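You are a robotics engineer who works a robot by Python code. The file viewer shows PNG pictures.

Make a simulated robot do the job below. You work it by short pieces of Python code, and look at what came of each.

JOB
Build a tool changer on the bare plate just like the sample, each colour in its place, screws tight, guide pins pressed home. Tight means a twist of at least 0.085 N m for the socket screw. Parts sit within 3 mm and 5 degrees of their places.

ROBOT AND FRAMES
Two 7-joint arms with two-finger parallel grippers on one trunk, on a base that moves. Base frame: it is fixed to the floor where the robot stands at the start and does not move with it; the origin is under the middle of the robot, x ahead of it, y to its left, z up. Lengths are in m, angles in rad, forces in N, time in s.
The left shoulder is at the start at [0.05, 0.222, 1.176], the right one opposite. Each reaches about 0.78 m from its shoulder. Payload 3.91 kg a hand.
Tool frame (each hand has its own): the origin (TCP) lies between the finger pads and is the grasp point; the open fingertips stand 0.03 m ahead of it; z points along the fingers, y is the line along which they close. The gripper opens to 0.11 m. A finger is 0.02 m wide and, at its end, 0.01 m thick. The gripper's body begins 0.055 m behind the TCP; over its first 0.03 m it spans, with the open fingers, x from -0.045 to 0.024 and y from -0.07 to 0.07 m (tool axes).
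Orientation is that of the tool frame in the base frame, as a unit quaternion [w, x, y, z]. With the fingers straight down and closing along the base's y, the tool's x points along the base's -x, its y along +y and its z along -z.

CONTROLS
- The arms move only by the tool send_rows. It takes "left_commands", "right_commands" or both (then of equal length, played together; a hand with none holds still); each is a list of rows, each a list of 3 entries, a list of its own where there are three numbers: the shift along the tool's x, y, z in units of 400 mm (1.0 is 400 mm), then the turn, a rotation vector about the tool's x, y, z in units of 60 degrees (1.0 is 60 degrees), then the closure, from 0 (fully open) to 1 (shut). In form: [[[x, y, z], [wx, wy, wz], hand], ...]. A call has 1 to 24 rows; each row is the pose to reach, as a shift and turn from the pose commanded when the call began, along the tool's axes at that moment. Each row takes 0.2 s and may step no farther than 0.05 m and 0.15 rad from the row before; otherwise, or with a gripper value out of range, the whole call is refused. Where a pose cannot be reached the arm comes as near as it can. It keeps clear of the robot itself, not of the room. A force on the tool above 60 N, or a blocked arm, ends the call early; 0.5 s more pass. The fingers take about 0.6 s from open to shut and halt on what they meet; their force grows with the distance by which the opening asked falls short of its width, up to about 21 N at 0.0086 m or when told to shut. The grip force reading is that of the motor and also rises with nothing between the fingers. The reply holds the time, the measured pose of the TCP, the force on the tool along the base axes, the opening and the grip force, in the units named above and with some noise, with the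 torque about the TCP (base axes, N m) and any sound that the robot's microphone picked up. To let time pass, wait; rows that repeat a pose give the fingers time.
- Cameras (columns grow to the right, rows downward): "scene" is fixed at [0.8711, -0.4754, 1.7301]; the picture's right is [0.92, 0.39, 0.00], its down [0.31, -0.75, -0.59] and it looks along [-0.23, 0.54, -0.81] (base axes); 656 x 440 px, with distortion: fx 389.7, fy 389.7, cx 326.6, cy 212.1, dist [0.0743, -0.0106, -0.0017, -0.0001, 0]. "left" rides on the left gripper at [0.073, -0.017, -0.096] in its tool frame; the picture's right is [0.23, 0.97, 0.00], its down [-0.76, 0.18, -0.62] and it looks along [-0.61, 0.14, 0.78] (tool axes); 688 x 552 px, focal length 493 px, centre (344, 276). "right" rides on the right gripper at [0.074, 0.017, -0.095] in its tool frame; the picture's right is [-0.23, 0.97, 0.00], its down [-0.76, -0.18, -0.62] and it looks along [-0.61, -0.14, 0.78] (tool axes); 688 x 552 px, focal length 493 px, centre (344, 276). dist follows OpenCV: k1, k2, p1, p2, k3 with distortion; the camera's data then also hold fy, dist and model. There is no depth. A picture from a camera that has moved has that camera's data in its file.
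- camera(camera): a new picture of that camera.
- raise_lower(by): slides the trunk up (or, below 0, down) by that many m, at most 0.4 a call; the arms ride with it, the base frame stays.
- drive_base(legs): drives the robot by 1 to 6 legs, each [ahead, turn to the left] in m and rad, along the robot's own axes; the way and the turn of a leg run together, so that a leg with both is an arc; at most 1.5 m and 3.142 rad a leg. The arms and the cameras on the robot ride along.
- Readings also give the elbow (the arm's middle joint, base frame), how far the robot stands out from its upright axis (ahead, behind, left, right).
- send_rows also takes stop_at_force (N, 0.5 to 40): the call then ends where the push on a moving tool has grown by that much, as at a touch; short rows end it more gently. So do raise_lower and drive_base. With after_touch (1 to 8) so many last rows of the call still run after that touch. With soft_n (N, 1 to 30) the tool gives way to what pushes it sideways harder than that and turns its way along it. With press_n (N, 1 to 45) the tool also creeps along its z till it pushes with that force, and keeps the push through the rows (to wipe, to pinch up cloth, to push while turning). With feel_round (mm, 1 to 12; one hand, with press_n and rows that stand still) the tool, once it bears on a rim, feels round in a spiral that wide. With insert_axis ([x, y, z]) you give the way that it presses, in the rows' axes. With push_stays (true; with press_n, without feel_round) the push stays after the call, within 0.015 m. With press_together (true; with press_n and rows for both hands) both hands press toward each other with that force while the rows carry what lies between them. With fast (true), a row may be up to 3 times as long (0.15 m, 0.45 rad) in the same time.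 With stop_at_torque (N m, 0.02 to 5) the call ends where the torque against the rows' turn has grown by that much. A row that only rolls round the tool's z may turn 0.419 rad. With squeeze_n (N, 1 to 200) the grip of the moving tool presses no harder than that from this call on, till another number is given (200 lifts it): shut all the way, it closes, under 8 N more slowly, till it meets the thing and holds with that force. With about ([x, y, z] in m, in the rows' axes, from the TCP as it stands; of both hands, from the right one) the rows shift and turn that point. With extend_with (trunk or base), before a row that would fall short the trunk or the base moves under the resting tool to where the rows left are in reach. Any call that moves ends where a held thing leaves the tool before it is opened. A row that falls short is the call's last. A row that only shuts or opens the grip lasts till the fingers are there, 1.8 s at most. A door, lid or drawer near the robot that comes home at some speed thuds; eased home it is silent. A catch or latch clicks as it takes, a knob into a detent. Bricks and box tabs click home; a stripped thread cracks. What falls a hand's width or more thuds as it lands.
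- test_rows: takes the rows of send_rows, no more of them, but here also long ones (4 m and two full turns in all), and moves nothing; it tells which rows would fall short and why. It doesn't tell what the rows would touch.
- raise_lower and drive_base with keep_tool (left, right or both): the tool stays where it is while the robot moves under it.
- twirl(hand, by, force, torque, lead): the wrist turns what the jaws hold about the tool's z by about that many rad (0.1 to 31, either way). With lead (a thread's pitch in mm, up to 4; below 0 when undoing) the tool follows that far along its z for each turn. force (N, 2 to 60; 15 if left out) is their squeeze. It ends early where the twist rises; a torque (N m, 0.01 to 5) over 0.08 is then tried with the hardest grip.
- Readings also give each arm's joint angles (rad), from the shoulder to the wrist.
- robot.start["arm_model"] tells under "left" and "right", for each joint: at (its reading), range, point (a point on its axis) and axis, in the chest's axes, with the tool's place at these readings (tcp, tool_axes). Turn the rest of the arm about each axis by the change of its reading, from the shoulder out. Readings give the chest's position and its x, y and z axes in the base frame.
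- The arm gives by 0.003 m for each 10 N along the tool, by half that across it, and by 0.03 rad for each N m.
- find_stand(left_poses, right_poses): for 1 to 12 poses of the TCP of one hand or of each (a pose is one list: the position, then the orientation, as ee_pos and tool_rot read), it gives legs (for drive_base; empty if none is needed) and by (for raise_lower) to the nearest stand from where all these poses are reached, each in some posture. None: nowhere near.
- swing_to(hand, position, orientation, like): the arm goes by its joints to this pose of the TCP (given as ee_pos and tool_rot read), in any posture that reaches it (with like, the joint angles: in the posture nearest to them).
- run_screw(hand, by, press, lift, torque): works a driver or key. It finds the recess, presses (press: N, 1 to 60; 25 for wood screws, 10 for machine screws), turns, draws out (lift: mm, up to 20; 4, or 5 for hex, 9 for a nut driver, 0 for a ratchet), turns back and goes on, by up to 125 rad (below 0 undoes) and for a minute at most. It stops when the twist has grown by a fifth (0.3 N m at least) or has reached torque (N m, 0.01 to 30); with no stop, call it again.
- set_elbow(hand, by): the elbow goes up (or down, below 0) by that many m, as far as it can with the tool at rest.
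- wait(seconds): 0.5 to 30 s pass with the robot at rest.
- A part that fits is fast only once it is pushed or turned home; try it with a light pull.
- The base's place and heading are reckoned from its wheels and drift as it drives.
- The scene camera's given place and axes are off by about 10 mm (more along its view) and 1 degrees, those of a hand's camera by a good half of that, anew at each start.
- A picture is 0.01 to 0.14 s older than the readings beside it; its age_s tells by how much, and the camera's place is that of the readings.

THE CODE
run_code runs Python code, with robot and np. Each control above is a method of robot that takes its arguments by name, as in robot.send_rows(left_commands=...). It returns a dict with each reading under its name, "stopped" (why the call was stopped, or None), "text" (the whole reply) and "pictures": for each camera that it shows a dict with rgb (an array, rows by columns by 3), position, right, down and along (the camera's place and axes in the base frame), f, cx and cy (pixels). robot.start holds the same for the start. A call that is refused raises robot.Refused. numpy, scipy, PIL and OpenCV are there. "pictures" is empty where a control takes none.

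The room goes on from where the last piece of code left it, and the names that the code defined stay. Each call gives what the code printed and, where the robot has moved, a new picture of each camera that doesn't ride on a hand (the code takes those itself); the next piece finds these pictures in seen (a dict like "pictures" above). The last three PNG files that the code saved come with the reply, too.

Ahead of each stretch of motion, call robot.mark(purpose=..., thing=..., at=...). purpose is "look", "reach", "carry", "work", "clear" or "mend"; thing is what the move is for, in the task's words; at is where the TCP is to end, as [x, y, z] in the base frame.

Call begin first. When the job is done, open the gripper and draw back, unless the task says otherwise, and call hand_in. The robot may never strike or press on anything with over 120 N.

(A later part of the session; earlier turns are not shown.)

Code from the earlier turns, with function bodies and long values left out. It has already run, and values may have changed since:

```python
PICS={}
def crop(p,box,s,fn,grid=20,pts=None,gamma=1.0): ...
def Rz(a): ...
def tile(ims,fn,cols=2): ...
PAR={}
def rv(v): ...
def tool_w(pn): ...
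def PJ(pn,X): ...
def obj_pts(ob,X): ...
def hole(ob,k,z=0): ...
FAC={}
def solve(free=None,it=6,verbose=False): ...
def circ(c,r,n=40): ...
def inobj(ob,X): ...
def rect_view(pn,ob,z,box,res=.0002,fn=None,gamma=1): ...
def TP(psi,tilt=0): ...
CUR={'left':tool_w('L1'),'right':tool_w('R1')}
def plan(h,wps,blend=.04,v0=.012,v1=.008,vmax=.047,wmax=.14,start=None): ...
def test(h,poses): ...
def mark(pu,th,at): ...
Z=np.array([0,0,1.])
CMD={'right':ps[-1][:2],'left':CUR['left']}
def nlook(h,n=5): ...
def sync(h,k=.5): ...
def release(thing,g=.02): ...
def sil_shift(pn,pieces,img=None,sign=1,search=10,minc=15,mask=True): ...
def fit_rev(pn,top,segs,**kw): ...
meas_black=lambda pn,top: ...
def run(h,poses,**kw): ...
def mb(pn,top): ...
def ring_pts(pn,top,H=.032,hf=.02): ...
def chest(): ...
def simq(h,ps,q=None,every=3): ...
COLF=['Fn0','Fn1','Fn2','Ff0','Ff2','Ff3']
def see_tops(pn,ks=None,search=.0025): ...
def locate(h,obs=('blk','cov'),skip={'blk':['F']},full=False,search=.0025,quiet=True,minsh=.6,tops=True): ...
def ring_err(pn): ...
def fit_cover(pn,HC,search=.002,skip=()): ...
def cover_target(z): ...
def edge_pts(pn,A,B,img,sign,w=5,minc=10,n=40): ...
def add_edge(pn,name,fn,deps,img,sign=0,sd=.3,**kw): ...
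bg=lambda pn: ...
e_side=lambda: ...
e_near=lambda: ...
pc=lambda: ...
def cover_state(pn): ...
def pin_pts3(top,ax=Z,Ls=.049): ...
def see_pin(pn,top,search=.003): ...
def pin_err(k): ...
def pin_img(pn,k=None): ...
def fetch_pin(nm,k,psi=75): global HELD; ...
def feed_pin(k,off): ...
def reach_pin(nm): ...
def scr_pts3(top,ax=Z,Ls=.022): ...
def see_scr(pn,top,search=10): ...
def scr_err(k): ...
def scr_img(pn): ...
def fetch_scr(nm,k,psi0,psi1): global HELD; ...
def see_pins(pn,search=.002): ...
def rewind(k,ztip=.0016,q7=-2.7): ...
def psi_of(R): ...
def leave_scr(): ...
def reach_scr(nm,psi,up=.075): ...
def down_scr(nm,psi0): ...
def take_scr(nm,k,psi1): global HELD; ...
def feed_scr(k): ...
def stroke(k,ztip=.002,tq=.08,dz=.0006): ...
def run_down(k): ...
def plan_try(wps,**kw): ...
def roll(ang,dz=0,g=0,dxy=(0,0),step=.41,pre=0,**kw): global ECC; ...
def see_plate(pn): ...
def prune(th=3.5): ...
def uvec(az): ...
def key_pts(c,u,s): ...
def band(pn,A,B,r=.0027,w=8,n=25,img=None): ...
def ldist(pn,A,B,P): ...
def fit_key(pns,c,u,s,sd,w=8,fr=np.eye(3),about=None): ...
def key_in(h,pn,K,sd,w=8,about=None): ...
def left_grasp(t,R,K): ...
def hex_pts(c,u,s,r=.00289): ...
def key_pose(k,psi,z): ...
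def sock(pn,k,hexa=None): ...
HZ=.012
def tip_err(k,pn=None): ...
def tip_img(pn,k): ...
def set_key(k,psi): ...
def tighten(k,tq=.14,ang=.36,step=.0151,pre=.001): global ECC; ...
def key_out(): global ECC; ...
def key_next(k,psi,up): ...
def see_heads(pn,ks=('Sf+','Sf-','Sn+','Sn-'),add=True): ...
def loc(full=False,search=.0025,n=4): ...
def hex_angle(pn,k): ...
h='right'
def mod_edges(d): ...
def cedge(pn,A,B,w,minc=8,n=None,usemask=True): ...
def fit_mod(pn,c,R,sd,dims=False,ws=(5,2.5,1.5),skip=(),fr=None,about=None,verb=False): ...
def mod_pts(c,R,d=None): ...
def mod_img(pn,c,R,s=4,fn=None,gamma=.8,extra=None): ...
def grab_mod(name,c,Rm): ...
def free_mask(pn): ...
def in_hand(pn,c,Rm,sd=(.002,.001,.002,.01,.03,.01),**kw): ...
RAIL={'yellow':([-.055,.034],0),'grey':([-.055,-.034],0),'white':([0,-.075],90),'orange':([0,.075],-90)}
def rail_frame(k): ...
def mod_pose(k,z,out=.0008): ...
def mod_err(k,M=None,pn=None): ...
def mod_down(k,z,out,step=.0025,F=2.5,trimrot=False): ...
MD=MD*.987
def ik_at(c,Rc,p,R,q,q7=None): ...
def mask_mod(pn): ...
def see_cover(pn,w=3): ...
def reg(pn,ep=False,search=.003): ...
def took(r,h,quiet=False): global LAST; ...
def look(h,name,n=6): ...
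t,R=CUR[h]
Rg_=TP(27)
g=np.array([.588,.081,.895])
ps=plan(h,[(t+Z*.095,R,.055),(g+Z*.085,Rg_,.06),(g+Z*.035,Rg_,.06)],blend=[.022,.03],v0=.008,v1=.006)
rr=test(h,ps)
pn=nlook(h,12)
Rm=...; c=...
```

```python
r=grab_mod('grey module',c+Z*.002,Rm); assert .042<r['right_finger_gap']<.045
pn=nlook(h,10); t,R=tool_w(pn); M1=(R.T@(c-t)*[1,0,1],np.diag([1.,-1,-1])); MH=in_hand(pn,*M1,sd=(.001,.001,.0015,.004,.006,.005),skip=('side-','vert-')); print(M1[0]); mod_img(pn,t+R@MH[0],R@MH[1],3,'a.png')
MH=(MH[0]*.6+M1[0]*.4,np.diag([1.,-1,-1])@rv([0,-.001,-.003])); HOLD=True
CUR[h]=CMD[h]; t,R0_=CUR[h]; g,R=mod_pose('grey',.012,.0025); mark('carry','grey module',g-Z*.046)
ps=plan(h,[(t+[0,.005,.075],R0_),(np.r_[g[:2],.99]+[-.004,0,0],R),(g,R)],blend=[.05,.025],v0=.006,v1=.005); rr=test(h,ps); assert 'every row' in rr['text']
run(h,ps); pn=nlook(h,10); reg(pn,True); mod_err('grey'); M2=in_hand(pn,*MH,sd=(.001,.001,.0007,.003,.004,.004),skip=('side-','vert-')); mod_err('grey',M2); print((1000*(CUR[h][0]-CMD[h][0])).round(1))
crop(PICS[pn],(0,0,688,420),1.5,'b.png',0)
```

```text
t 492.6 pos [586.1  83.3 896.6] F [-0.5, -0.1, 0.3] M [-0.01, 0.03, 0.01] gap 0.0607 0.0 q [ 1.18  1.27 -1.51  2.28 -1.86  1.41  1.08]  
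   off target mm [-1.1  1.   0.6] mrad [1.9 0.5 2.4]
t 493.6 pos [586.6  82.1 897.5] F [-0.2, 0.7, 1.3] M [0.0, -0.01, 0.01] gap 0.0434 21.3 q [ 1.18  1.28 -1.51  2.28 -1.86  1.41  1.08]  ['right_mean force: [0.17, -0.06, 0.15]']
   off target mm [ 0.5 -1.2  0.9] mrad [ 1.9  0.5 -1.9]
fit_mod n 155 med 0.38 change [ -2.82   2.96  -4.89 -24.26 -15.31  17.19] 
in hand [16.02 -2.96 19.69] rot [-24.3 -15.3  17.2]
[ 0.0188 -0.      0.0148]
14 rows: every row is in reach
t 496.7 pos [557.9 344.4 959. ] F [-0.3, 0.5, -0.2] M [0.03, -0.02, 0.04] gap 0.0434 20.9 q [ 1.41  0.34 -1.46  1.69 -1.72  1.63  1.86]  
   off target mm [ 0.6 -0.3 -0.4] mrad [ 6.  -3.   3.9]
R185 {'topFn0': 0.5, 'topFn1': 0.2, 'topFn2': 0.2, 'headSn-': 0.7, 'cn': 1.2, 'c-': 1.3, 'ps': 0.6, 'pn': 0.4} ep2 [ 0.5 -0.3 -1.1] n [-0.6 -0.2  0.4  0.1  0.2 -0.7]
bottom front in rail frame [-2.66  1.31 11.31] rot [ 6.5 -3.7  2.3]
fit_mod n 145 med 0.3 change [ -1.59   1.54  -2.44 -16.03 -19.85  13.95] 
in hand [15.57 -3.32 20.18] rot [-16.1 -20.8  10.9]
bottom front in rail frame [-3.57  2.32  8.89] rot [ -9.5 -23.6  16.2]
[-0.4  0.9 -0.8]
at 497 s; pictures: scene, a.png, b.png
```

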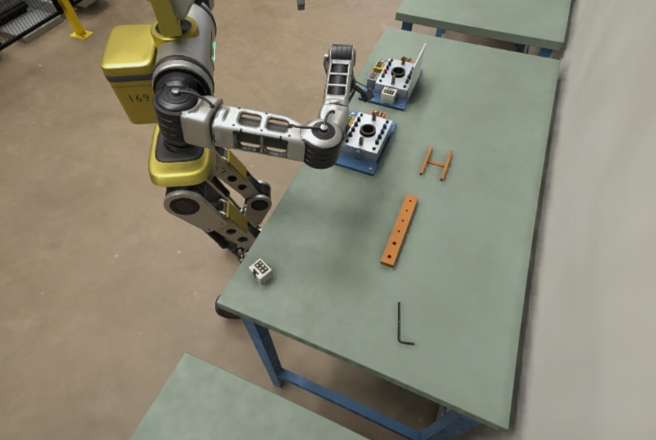

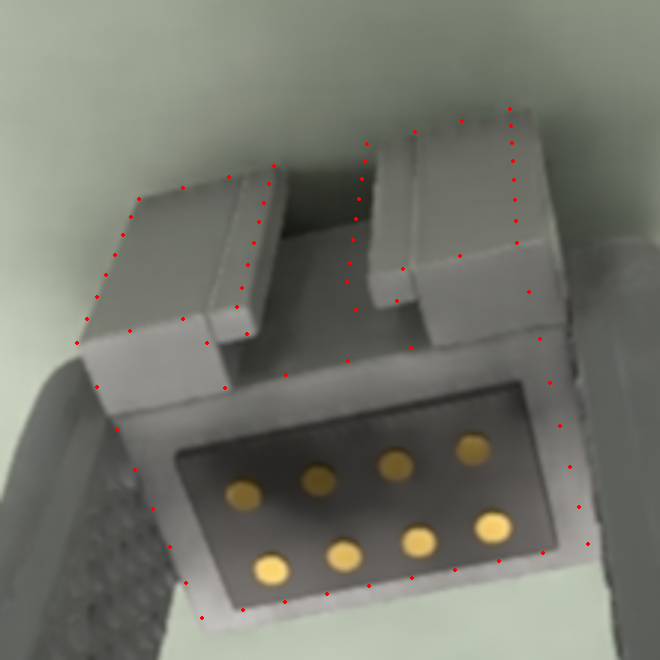

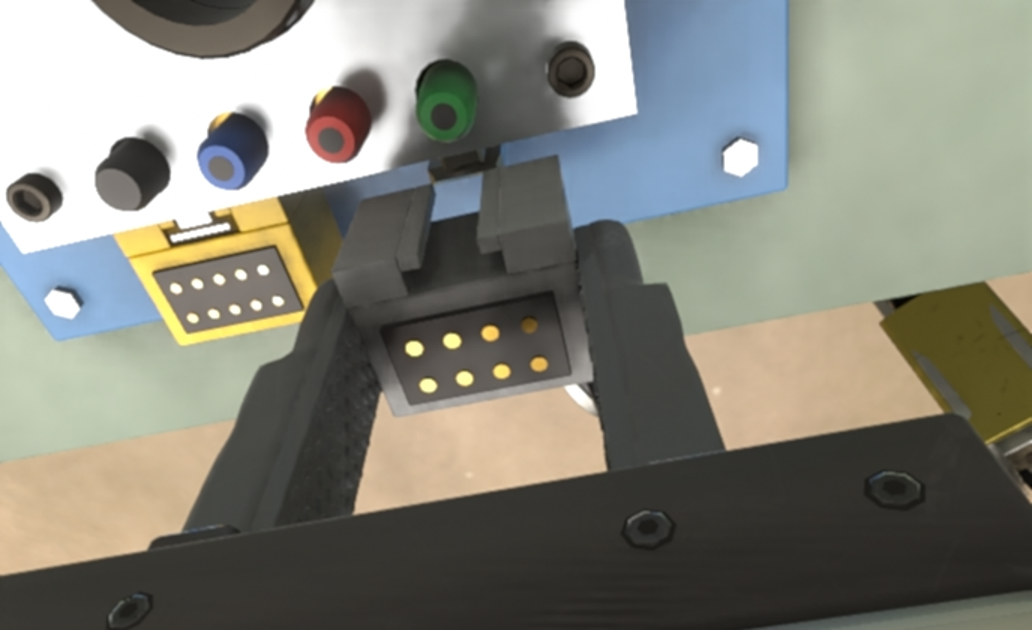

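```python
Ms=[]
for q in('R184',pn):
    M2=in_hand(q,np.array([.0186,0,.0138]),M1[1],sd=(.001,.0003,.001,.002,.004,.003),ws=(2.5,1.5,1.5),skip=('side-','vert-'),verb=True); Ms.append(M2)
t,R=tool_w(pn); mod_err('grey',M2); mod_img(pn,t+R@M2[0],R@M2[1],4,'a.png',gamma=.6)
```

```text
fit_mod n 188 med 0.29 change [ 0.55  0.08  1.03 -2.53  6.97  8.13] 
{'back': (19, -0.1), 'sb': (20, 0.57), 'side+': (20, 0.29), 'front+': (19, -0.09), 'bot+': (16, 0.1), 'vert+': (17, 0.19), 'vn+': (12, -0.51), 'sw+': (5, -0.41), 'lip+': (4, -0.78), 'ln+': (3, -0.41), 'front-': (19, -0.03), 'bot-': (9, 0.4), 'vn-': (13, 0.18), 'sw-': (5, -0.01), 'lip-': (4, 0.93), 'ln-': (3, -0.01)}
in hand [19.15 -0.08 12.77] rot [-2.5  7.   8.1]
fit_mod n 187 med 0.21 change [ 0.32  0.18  0.75  0.29  5.15 -1.15] 
{'back': (20, 0.03), 'sb': (20, 0.6), 'side+': (17, 0.32), 'front+': (12, -0.42), 'bot+': (16, -0.11), 'vert+': (17, -0.38), 'vn+': (11, -0.11), 'sw+': (5, -0.19), 'lip+': (4, -0.26), 'ln+': (3, -0.1), 'front-': (20, 0.1), 'bot-': (17, -0.0), 'vn-': (13, 0.98), 'sw-': (5, 0.29), 'lip-': (4, 0.1), 'ln-': (3, 1.09)}
in hand [18.92 -0.18 13.05] rot [ 0.3  5.2 -1.2]
bottom front in rail frame [-1.1  -0.3  15.99] rot [6.8 2.5 4.2]
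at 497 s; pictures: a.png
```

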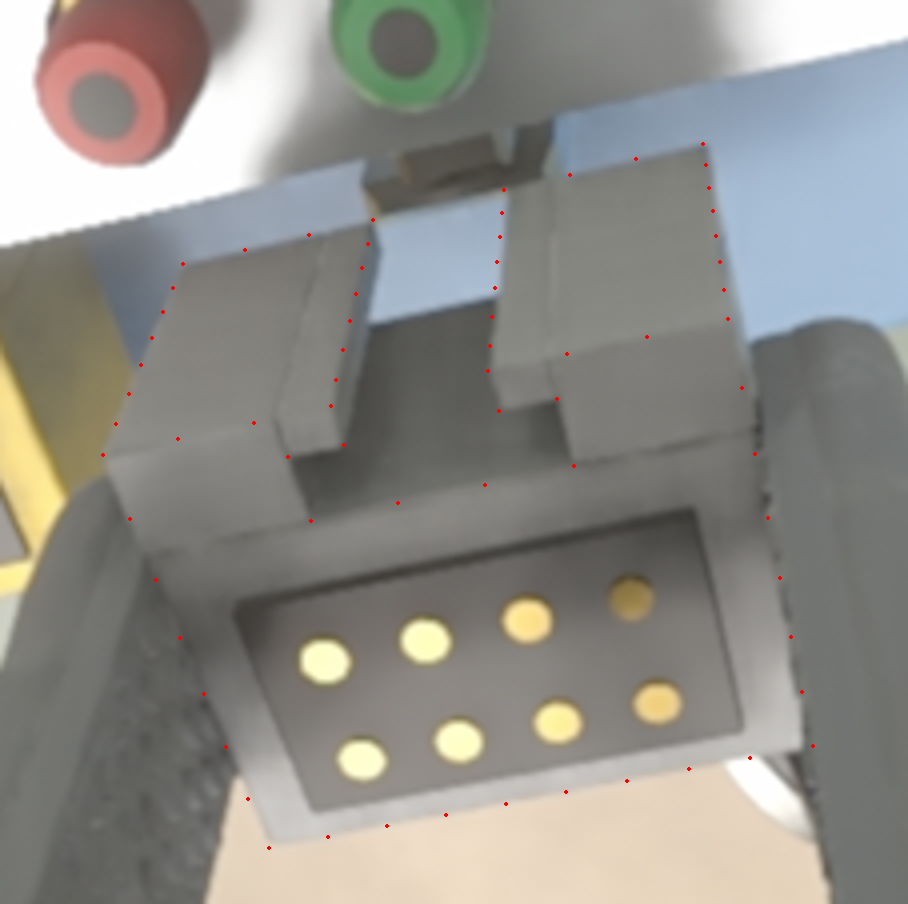

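```python
MH=(np.array([.0188,-.0002,.0134]),np.diag([1.,-1,-1])@rv([0,.003,-.002]))
def seat_mod(k,o1,o2):
    sync(h,.7); r=mod_down(k,.002,o1,step=.003,F=3,trimrot=True); pn=nlook(h,8); reg(pn); e=mod_err(k); ims=[crop(PICS[pn],(170,30,470,320),2.2,None,0,gamma=.7)]
    if not r['stopped'] and e[2]<.0045:
        sync(h,.7); r=mod_down(k,-.0368,o2,step=.003,F=5,trimrot=True); pn=nlook(h,8); reg(pn); e=mod_err(k); ims.append(crop(PICS[pn],(170,30,470,320),2.2,None,0,gamma=.7))
    tile(ims,'b.png'); return e
e=seat_mod('grey',.0011,.0005)
```

```text
t 498.0 pos [557.5 347.1 944.4] F [0.0, -0.1, -0.8] M [0.01, 0.02, 0.02] gap 0.0434 21.4 q [ 1.39  0.33 -1.48  1.66 -1.74  1.62  1.85]  
   off target mm [-0.1  1.5 -0.6] mrad [-4.   5.   5.5]
R186 {'topFn0': 0.6, 'topFn1': 0.2, 'topFn2': 0.2, 'headSn-': 1.0, 'cn': 1.2, 'c-': 1.4, 'ps': 0.3, 'pn': 0.4} ep2 [ 0.5 -0.3 -1.1] n [-0.1  0.3  0.8 -0.2  0.  -1.1]
bottom front in rail frame [-1.43  0.8   1.43] rot [-4.6  4.7  4.4]
t 501.4 pos [557.6 345.1 909.6] F [0.1, -0.6, 0.0] M [0.01, 0.05, 0.02] gap 0.0434 20.8 q [ 1.34  0.33 -1.54  1.64 -1.8   1.54  1.85] stopped in row 13 (right hand): the force on the tool changed by as much as was asked; the commanded pose now  
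   off target mm [-0.6 -0.5  3.4] mrad [ 2.  -3.  -2.5]
R187 {'topFn1': 0.3, 'topFn2': 0.2, 'headSn-': 1.3, 'cn': 1.5, 'c-': 1.9, 'ps': 0.5, 'pn': 0.2} ep2 [ 0.5 -0.3 -1.1] n [-0.4  0.7 -0.1 -0.4 -0.1 -1.3]
bottom front in rail frame [ -0.89   0.58 -33.9 ] rot [ 0.4 -2.7 -5.1]
at 501 s; pictures: scene, b.png
```

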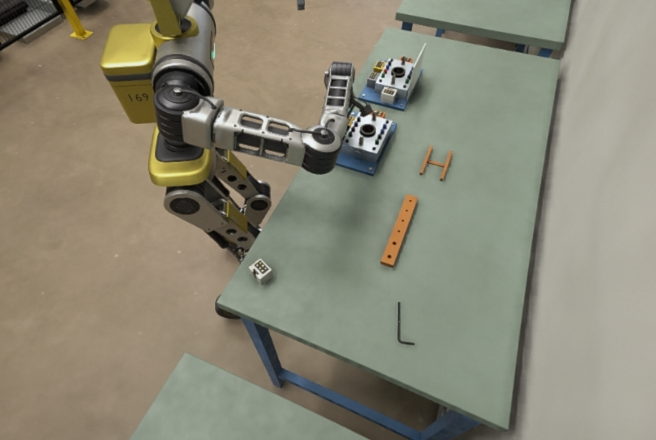

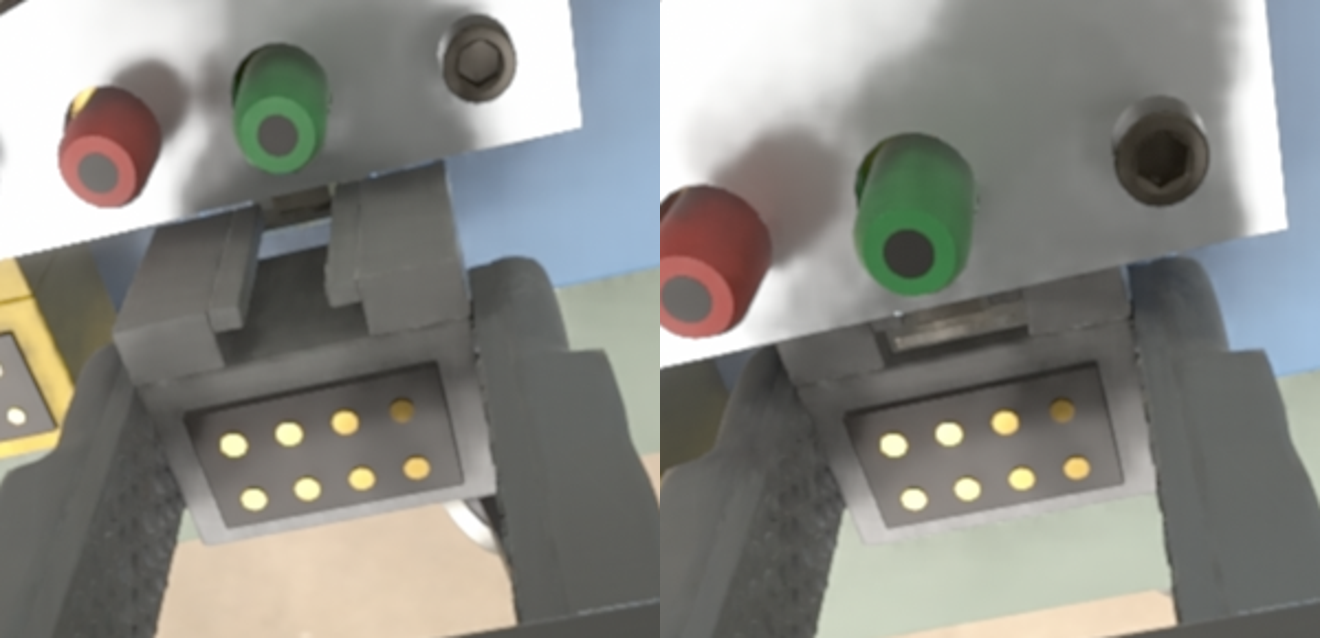

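```python
release('grey module',.052); HOLD=False
t,R=CUR[h]; Rw=TP(-112); g=np.array([.5515,-.147,.895]); mark('reach','white module',g)
ps=plan(h,[(t+Z*.085,R,.052),((.625,-.02,.985),TP(-75),.058),(g+Z*.075,Rw,.06),(g+Z*.037,Rw,.06)],blend=[.022,.08,.025],v0=.008,v1=.006); rr=test(h,ps); assert 'every row' in rr['text']; run(h,ps)
pn=nlook(h,12); crop(PICS[pn],(0,0,688,400),1.2,'a.png',0)
c,Rm,d=fit_mod(pn,np.array([.5515,-.147,.883])+uvec(-112)*.0175,Rz(-112),[.005,.005,.002,.004,.004,.1],ws=(10,5,2.5,1.5),verb=True); print(c,psi_of(Rm)); mod_img(pn,c,Rm,4,'b.png')
```

```text
t 501.9 pos [557.6 345.2 909.6] F [0.2, -0.8, 0.0] M [-0.02, 0.02, -0.02] gap 0.0524 0.1 q [ 1.34  0.33 -1.54  1.65 -1.8   1.54  1.85]  ['right_mean force: [0.42, -0.33, 0.33]']
   off target mm [-0.2 -0.9  0.4] mrad [ 1.7 -1.1  1.1]
21 rows: every row is in reach
t 506.5 pos [ 552.5 -147.8  931.1] F [0.7, 0.0, 0.9] M [0.0, 0.01, -0.02] gap 0.0582 0.1 q [ 1.28  2.22 -1.66  2.37 -1.68  1.22  2.66]  
   off target mm [ 1.1 -1.4 -0.9] mrad [ 2.2 -3.3  1.4]
fit_mod n 202 med 0.17 change [  0.85   2.15   0.84   3.94   6.65 -11.54] 
{'back': (20, 0.08), 'sb': (18, 0.26), 'side+': (20, 0.09), 'front+': (16, -0.11), 'bot+': (14, -0.05), 'vert+': (12, -0.26), 'vn+': (9, 0.07), 'sw+': (5, -0.2), 'lip+': (4, -0.62), 'ln+': (3, 0.73), 'side-': (20, 0.44), 'front-': (16, 0.01), 'bot-': (14, 0.16), 'vert-': (10, 1.24), 'vn-': (9, -0.03), 'sw-': (5, -0.5), 'lip-': (4, 0.77), 'ln-': (3, -0.01)}
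[ 0.5466 -0.1648  0.8838] -112.66060075441945
at 507 s; pictures: scene, a.png, b.png
```

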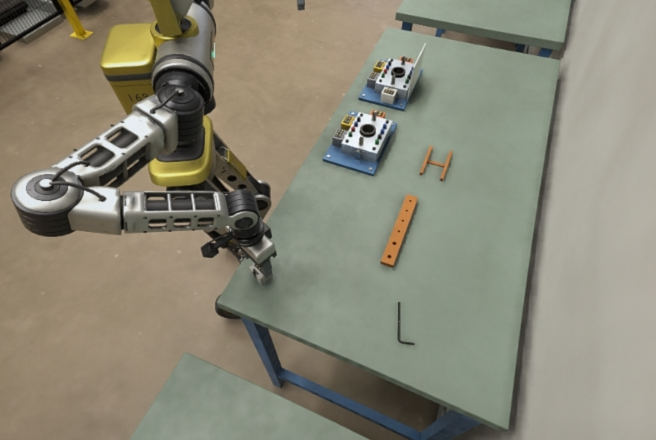

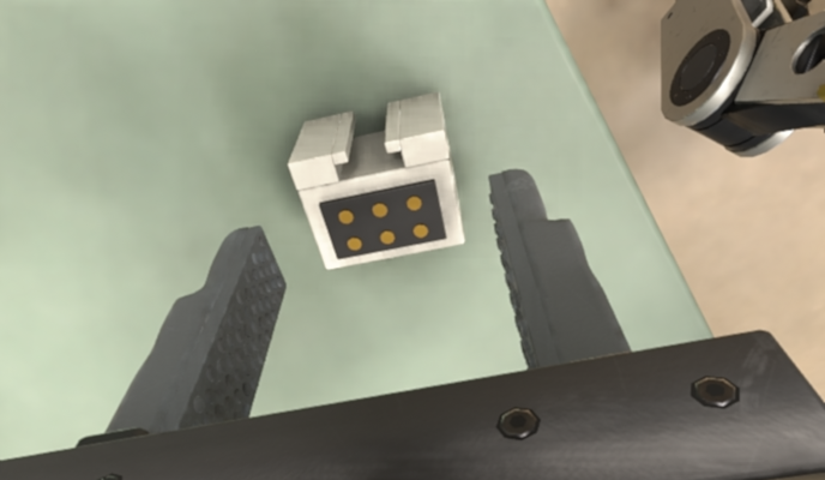

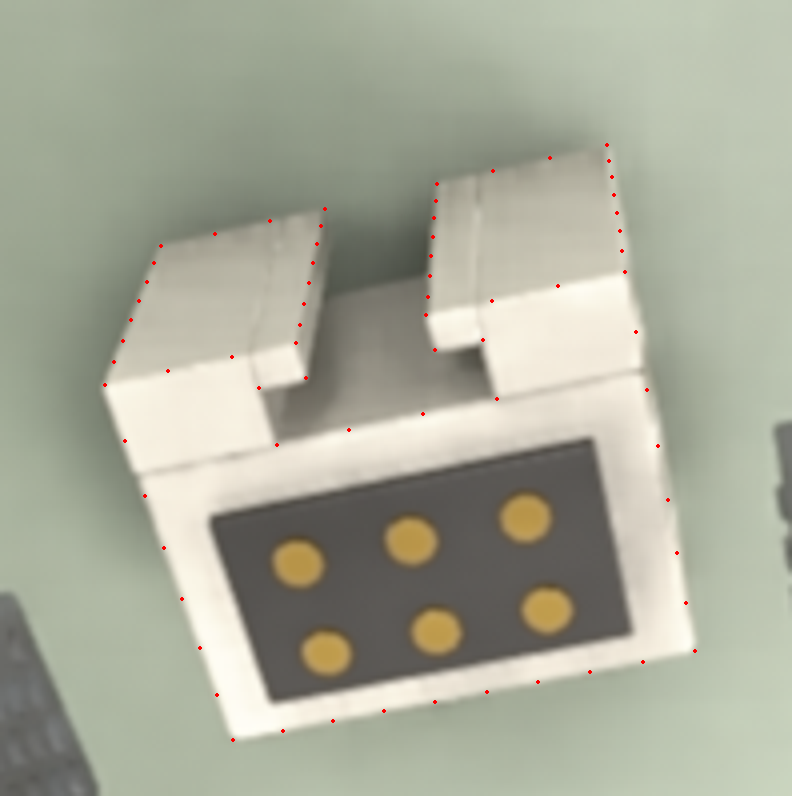

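```python
r=grab_mod('white module',c,Rm); assert .042<r['right_finger_gap']<.045
pn=nlook(h,10); t,R=tool_w(pn); M1=(R.T@(c-t)*[1,0,1],np.diag([1.,-1,-1])); kw=dict(sd=(.001,.0003,.001,.002,.004,.003),ws=(2.5,1.5,1.5),skip=('side-','vert-')); MH=in_hand(pn,*M1,**kw); print(M1[0])
if np.linalg.norm(MH[0]-M1[0])>.0025: MH=M1
MH=(MH[0]*.6+M1[0]*.4,np.diag([1.,-1,-1])@rv([0,0,-.003])); HOLD=True
CUR[h]=CMD[h]; t,R0_=CUR[h]; g,R=mod_pose('white',.013,.002); mark('carry','white module',g-Z*.047)
ps=plan(h,[(t+[.005,0,.06],R0_),((.625,.05,.972),TP(-12)),(np.r_[g[:2],.985]+[0,-.008,0],R),(g,R)],blend=[.035,.1,.022],v0=.006,v1=.005); rr=test(h,ps); assert 'every row' in rr['text']
run(h,ps); pn=nlook(h,10); reg(pn,True); mod_err('white'); M2=in_hand(pn,*MH,**kw); mod_err('white',M2); print((1000*(CUR[h][0]-CMD[h][0])).round(1))
t,R=tool_w(pn); mod_img(pn,t+R@M2[0],R@M2[1],3,'a.png',gamma=1); tile([crop(PICS[pn],(0,0,688,420),1.2,None,0),rect_view(pn,'blk',0,(-.015,.015,-.092,-.068),.00006,None,.8)],'b.png')
```

```text
t 507.6 pos [ 554.3 -144.6  895.9] F [0.4, -0.4, -0.5] M [0.02, 0.0, -0.01] gap 0.0582 0.1 q [ 1.26  2.14 -1.78  2.33 -1.78  1.13  2.73]  
   off target mm [ 0.7  2.6 -0.1] mrad [-3.3  5.   0.2]
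t 508.6 pos [ 554.2 -144.6  896. ] F [0.0, 0.0, 0.8] M [0.02, 0.0, -0.02] gap 0.0434 20.9 q [ 1.26  2.14 -1.78  2.33 -1.78  1.13  2.73]  ['right_mean force: [-0.06, 0.23, 0.15]']
   off target mm [-0.1  0.   0.1] mrad [0. 0. 0.]
fit_mod n 198 med 0.19 change [-0.54 -0.11  0.16  5.8  11.29  0.67] 
in hand [19.88  0.11 12.3 ] rot [ 5.8 11.3  0.7]
[ 0.0204 -0.      0.0125]
33 rows: every row is in reach
t 512.6 pos [623.1  64.6 973.9] F [0.0, -0.1, -1.0] M [0.01, 0.0, -0.01] gap 0.0434 21.6 q [ 1.37  1.36 -1.4   2.23 -1.62  1.57  1.52]  
t 516.3 pos [633.5 283.6 953.6] F [-0.5, -0.2, 0.3] M [0.01, 0.02, -0.05] gap 0.0434 21.2 q [ 1.41  0.57 -1.47  1.68 -1.7   1.6   0.06]  
   off target mm [ 0.5  0.2 -1.5] mrad [ 2.8  2.8 -0.2]
R190 {'topFn0': 0.7, 'topP-': 5.7, 'headSf-': 0.9, 'headSn-': 0.7, 'cn': 1.1, 'c-': 1.0, 'ps': 0.4, 'pn': 0.5} ep2 [ 0.3  0.1 -1.9] n [ 0.1 -0.2  0.   0.4 -0.2 -0.3]
bottom front in rail frame [-1.32 -0.37 11.78] rot [ 2.4 -2.7 -2.5]
fit_mod n 132 med 0.3 change [ 0.22 -0.34 -0.57  5.48 -2.3   7.63] 
in hand [20.31  0.4  12.93] rot [ 5.5 -2.3  4.6]
bottom front in rail frame [-1.02 -0.52 11.22] rot [ 7.9 -5.   5.1]
[ 0.4  0.6 -1.3]
at 516 s; pictures: scene, a.png, b.png
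```

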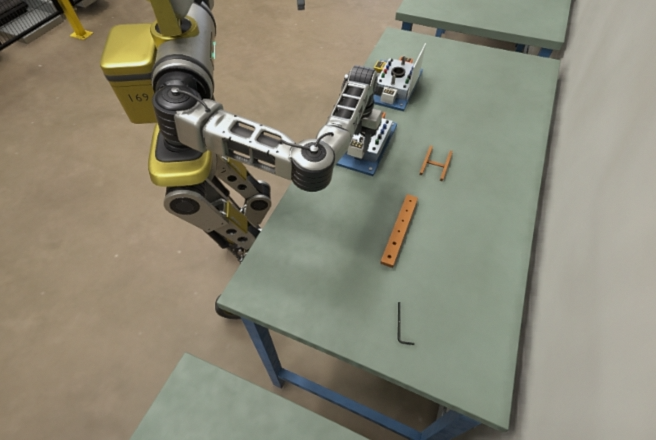

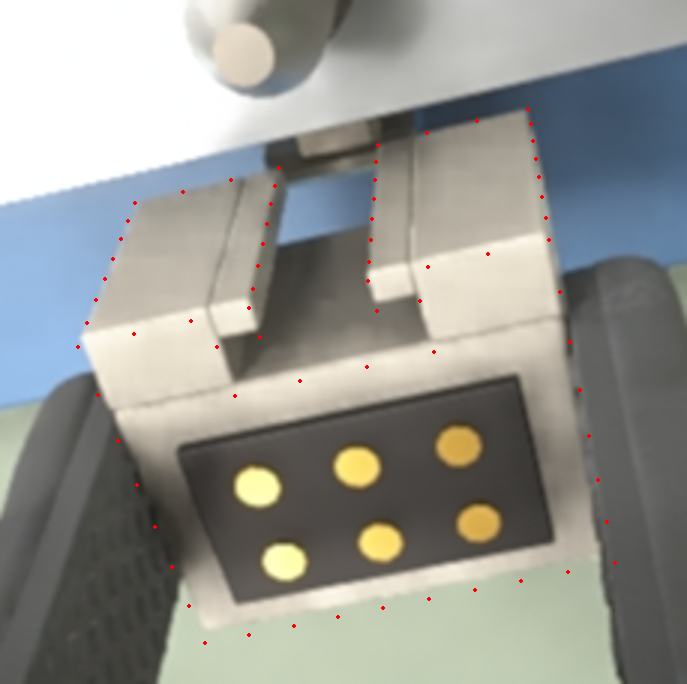

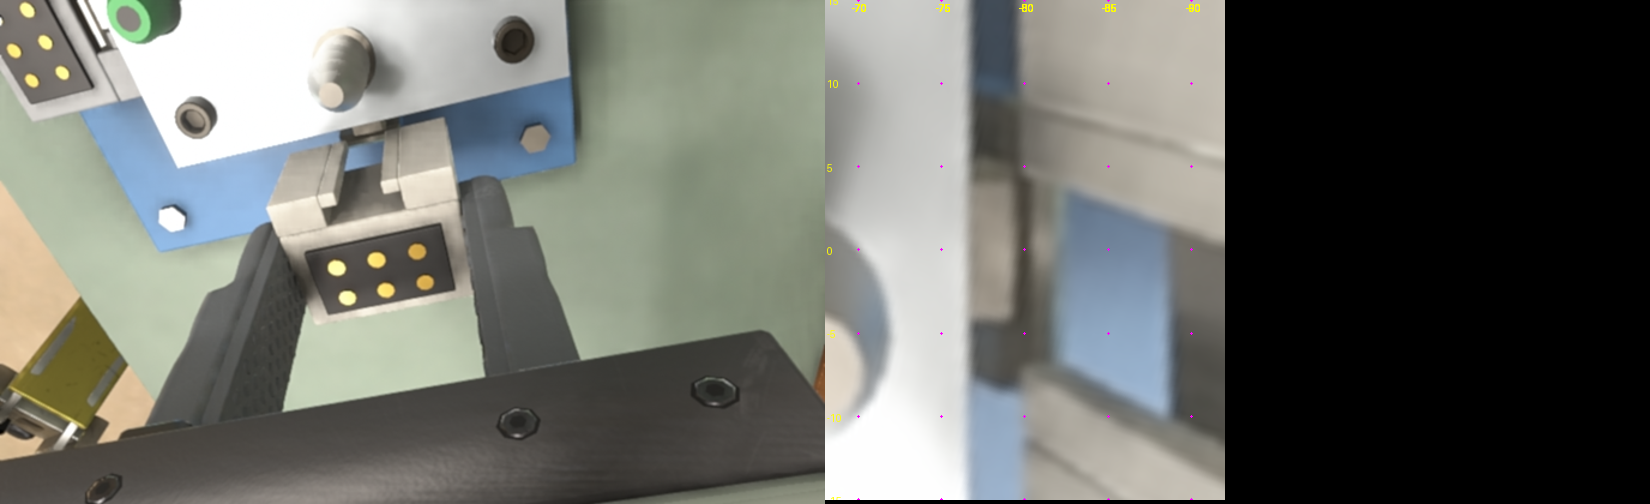

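```python
ims=[]
for q in('R189',pn):
    M2=in_hand(q,np.array([.0208,0,.0135]),M1[1],sd=(.002,.0003,.002,.003,.03,.004),ws=(5,2.5,1.5),skip=('side-','vert-'),verb=True); t,R=tool_w(q); ims.append(crop(PICS[q],(195,60,425,290),3,None,20,pts=PJ(q,mod_pts(t+R@M2[0],R@M2[1]))))
mod_err('white',M2); tile(ims,'a.png')
crop(PICS[pn],(240,10,330,110),6,'b.png',0,pts=PJ(pn,circ(hole('blk','P-',PAR['zpin'][0]),.0026,16)))
```

```text
fit_mod n 163 med 0.14 change [-4.29  2.87 -6.44 -3.12 -9.6   3.8 ] 
{'back': (19, 0.05), 'sb': (19, -1.35), 'side+': (20, -0.24), 'front+': (18, 0.07), 'bot+': (15, 0.08), 'vert+': (16, 0.02), 'vn+': (3, 1.02), 'lip+': (4, -1.24), 'front-': (18, -0.09), 'bot-': (16, -0.03), 'vn-': (7, 1.73), 'sw-': (4, -0.35), 'lip-': (3, 1.16), 'ln-': (1, 0.93)}
in hand [16.51 -2.87 19.94] rot [-3.1 -9.6  3.8]
fit_mod n 189 med 0.23 change [-1.    0.17 -2.97  0.44 16.79  1.73] 
{'back': (19, 0.12), 'sb': (20, 0.17), 'side+': (15, -0.21), 'front+': (19, 0.01), 'bot+': (16, -0.22), 'vert+': (16, 0.07), 'vn+': (12, -0.37), 'sw+': (5, -0.17), 'lip+': (4, -0.96), 'ln+': (3, -0.35), 'front-': (20, 0.05), 'bot-': (16, -0.09), 'vn-': (12, 0.51), 'sw-': (5, 0.48), 'lip-': (4, 0.74), 'ln-': (3, 0.38)}
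in hand [19.8  -0.17 16.47] rot [ 0.4 16.8  1.7]
bottom front in rail frame [-2.17 -0.11  7.69] rot [ 2.9 14.1  2.2]
at 516 s; pictures: a.png, b.png
```

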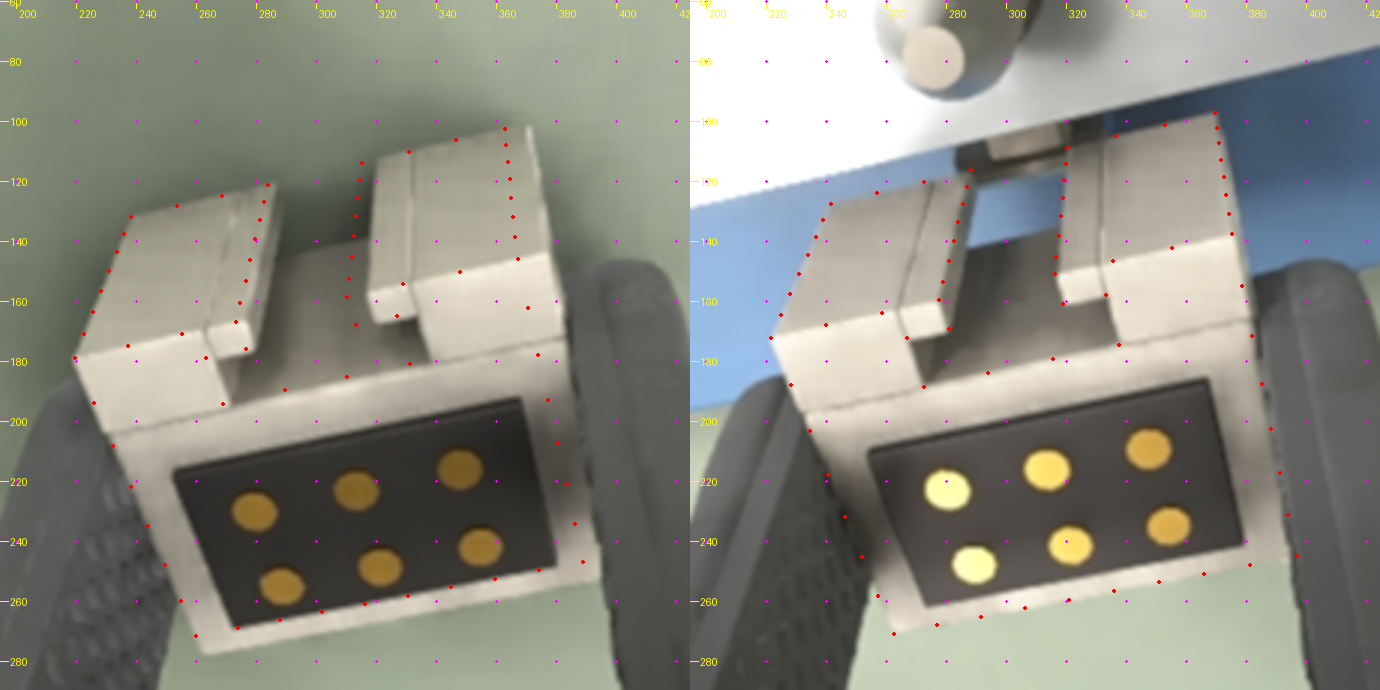

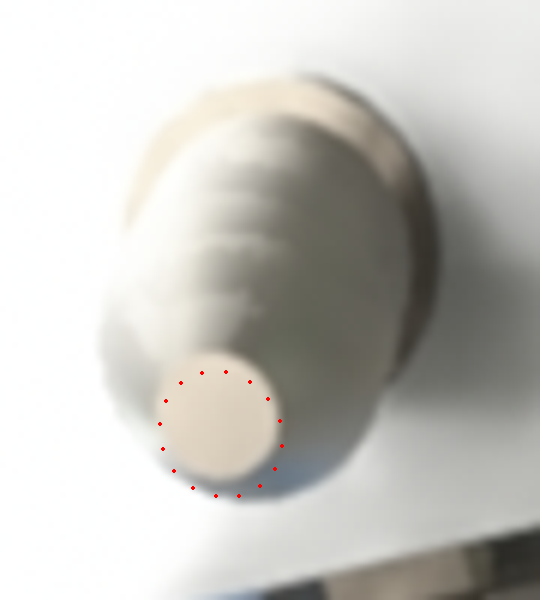

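```python
FAC.pop((pn,'topP-'),None); _sp=see_pins; see_pins=lambda *a,**k:0
solve(['n_'+pn]); CUR[h]=tool_w(pn)
MH=(np.array([.0200,0,.0160]),np.diag([1.,-1,-1])@rv([.001,.009,0])); mod_err('white')
M2=in_hand(pn,*MH,sd=(.001,.0003,.0002,.002,.003,.003),ws=(2.5,1.5,1.5),skip=('side-','vert-')); mod_err('white',M2)
MH=((MH[0]+M2[0])/2,np.diag([1.,-1,-1])@rv([.001,.011,0]))
e=seat_mod('white',.0011,.0005)
```

```text
bottom front in rail frame [-1.68 -0.23  8.1 ] rot [3.2 7.  0.7]
fit_mod n 189 med 0.2 change [-0.18  0.15 -0.42  0.    7.78  1.48] 
in hand [19.82 -0.15 16.42] rot [ 1.  16.8  1.5]
bottom front in rail frame [-2.12 -0.09  7.68] rot [ 3.3 14.8  2.2]
t 517.2 pos [633.2 283.7 948.4] F [0.3, 0.0, -1.8] M [-0.03, -0.01, -0.02] gap 0.0434 21.0 q [ 1.4   0.58 -1.47  1.69 -1.71  1.58  0.06]  
   off target mm [-0.  -0.5  0.7] mrad [ 1.7 -0.5  2. ]
R191 {'topFn0': 0.5, 'headSf-': 0.2, 'headSn-': 0.6, 'cn': 1.3, 'c-': 1.3, 'ps': 0.2, 'pn': 0.1} ep2 [ 0.3  0.1 -1.9] n [-0.1 -0.2  0.8 -0.2 -0.2 -0.7]
bottom front in rail frame [-1.33  0.09  3.03] rot [-0.6 -1.   0.7]
t 520.8 pos [632.5 285.2 912.1] F [1.0, 0.0, -0.3] M [-0.03, -0.01, -0.01] gap 0.0434 21.2 q [ 1.34  0.57 -1.51  1.66 -1.77  1.52  0.05] stopped in row 14 (right hand): the force on the tool changed by as much as was asked; the commanded pose now  
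   off target mm [-0.7  0.4  3.2] mrad [ 1.7 -0.5  2. ]
R192 {'topFn0': 0.5, 'headSf-': 0.3, 'headSn-': 0.8, 'cn': 1.1, 'cf': 0.6, 'c-': 1.3, 'ps': 0.4, 'pn': 0.3} ep2 [ 0.3  0.1 -1.9] n [ 0.3  0.  -0.2 -0.3 -0.4 -0.9]
bottom front in rail frame [ -0.11   0.08 -33.56] rot [-1.3 -0.5  1.2]
at 521 s; pictures: scene, b.png
```

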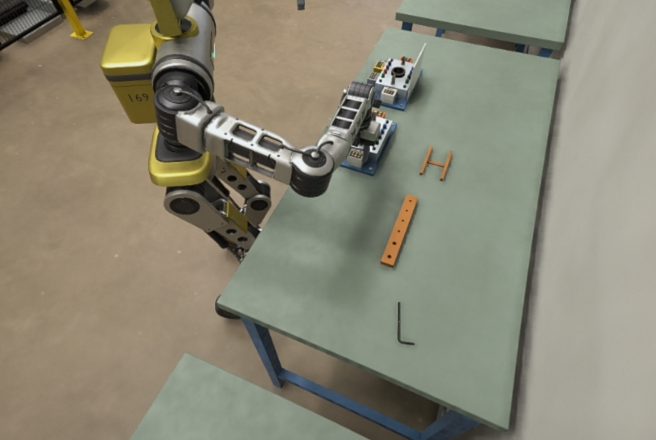

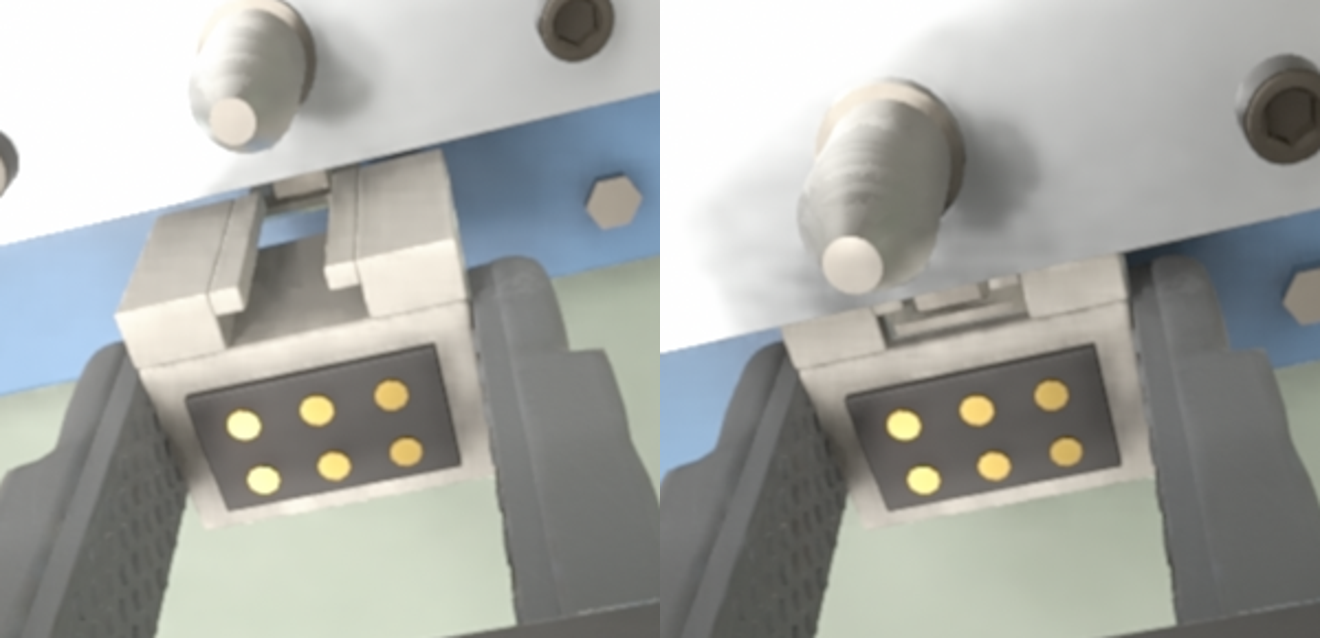

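```python
release('white module',.056); HOLD=False
t,R=CUR[h]; g=np.array([.665,.20,1.07]); mark('clear','white module',g)
ps=plan(h,[(t+Z*.07,R,.06),(g,TP(92,58),.11)],blend=[.03],v0=.008,v1=.008); rr=test(h,ps); assert 'every row' in rr['text']; run(h,ps)
pn=nlook(h,16); reg(pn); crop(PICS[pn],(60,0,620,380),2,'a.png',0)
tile([rect_view(pn,'blk',.006,(-.11,.07,-.13,.13),.00035),rect_view('L1','smp',0,(-.11,.07,-.13,.13),.00035)],'b.png')
```

```text
t 521.3 pos [632.5 285.1 912. ] F [0.5, -0.2, -0.5] M [0.02, 0.01, -0.01] gap 0.0566 0.0 q [ 1.34  0.57 -1.51  1.66 -1.77  1.52  0.05]  ['right_mean force: [-0.16, -0.22, -0.09]']
   off target mm [-0.7  0.  -0.1] mrad [1.4 0.4 1.1]
13 rows: every row is in reach
t 524.2 pos [ 664.3  199.4 1070.7] F [0.3, 0.7, -0.8] M [0.0, -0.01, -0.02] gap 0.1098 0.2 q [ 1.07  1.36 -1.03  2.06 -1.14  0.75 -0.6 ]  
   off target mm [-0.4 -1.2  0.7] mrad [-1.5 -1.5 -2.1]
R193 {'topFf0': 0.2, 'headSf+': 0.1, 'headSf-': 0.1, 'headSn+': 0.3, 'headSn-': 0.5, 'cn': 1.3, 'cf': 0.6, 'c+': 2.0, 'c-': 0.3, 'pn': 1.0} ep2 [ 0.3  0.1 -1.9] n [ 0.2 -0.1 -0.5 -1.1 -0.3  0.2]
at 524 s; pictures: scene, a.png, b.png
```

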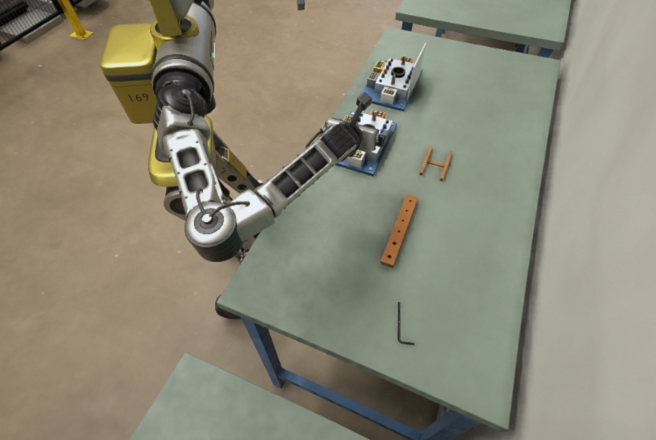

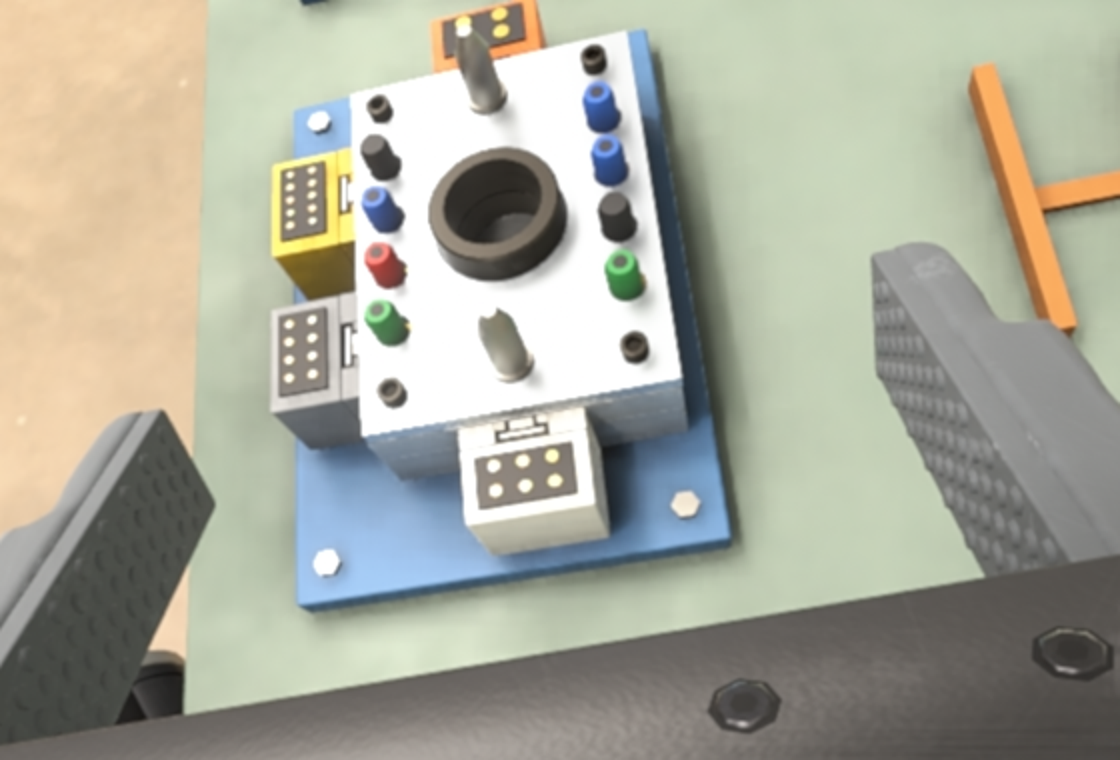

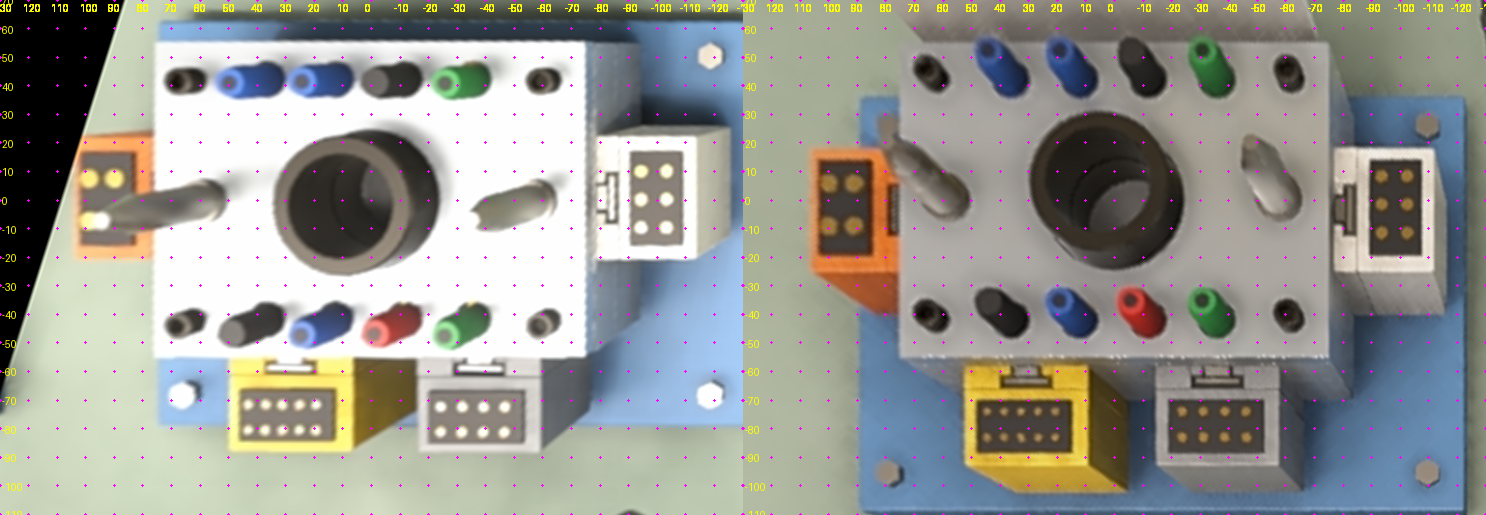

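```python
mark('clear','hex key',CUR['left'][0]); r=robot.send_rows(left_commands=[[[0,0,0],[0,0,0],0]]); print(r['left_finger_gap'],r['right_finger_gap'],r['stopped'])
def model():
    X=[circ(np.array([0,s*.058,.0373]),.0028,8) for s in(-1,1)]+[circ(np.array([0,0,.018]),.0235,28)]
    for k in list(COLF)+['Sf+','Sf-','Sn+','Sn-']:
        p=inobj('blk',hole('blk',k,HZ if k[0]=='S' else .0203)); X.append(circ(p,.004,8))
    for k,(xy,a) in RAIL.items():
        Rr=Rz(a); c=np.array([*xy,0])-Rr[:,0]*.0005; X.append(np.vstack([np.linspace(*(c+mod_edges(MD)[e]@Rr.T),7) for e in('back','side+','side-')]))
    return np.vstack(X)
X=model()
tile([crop(PICS[pn],(180,0,440,310),2.7,None,0,pts=PJ(pn,obj_pts('blk',X))),crop(PICS['L1'],(180,90,460,350),3,None,0,pts=PJ('L1',obj_pts('smp',X-Z*.006)))],'a.png')
s=robot.camera(camera='scene')['pictures']['scene']
tile([crop(PICS['S0'],(210,30,570,400),2,None,0),crop(s,(210,30,570,400),2,None,0)],'b.png')
```

```text
0.1101 0.1098 None
at 525 s; pictures: scene, a.png, b.png
```

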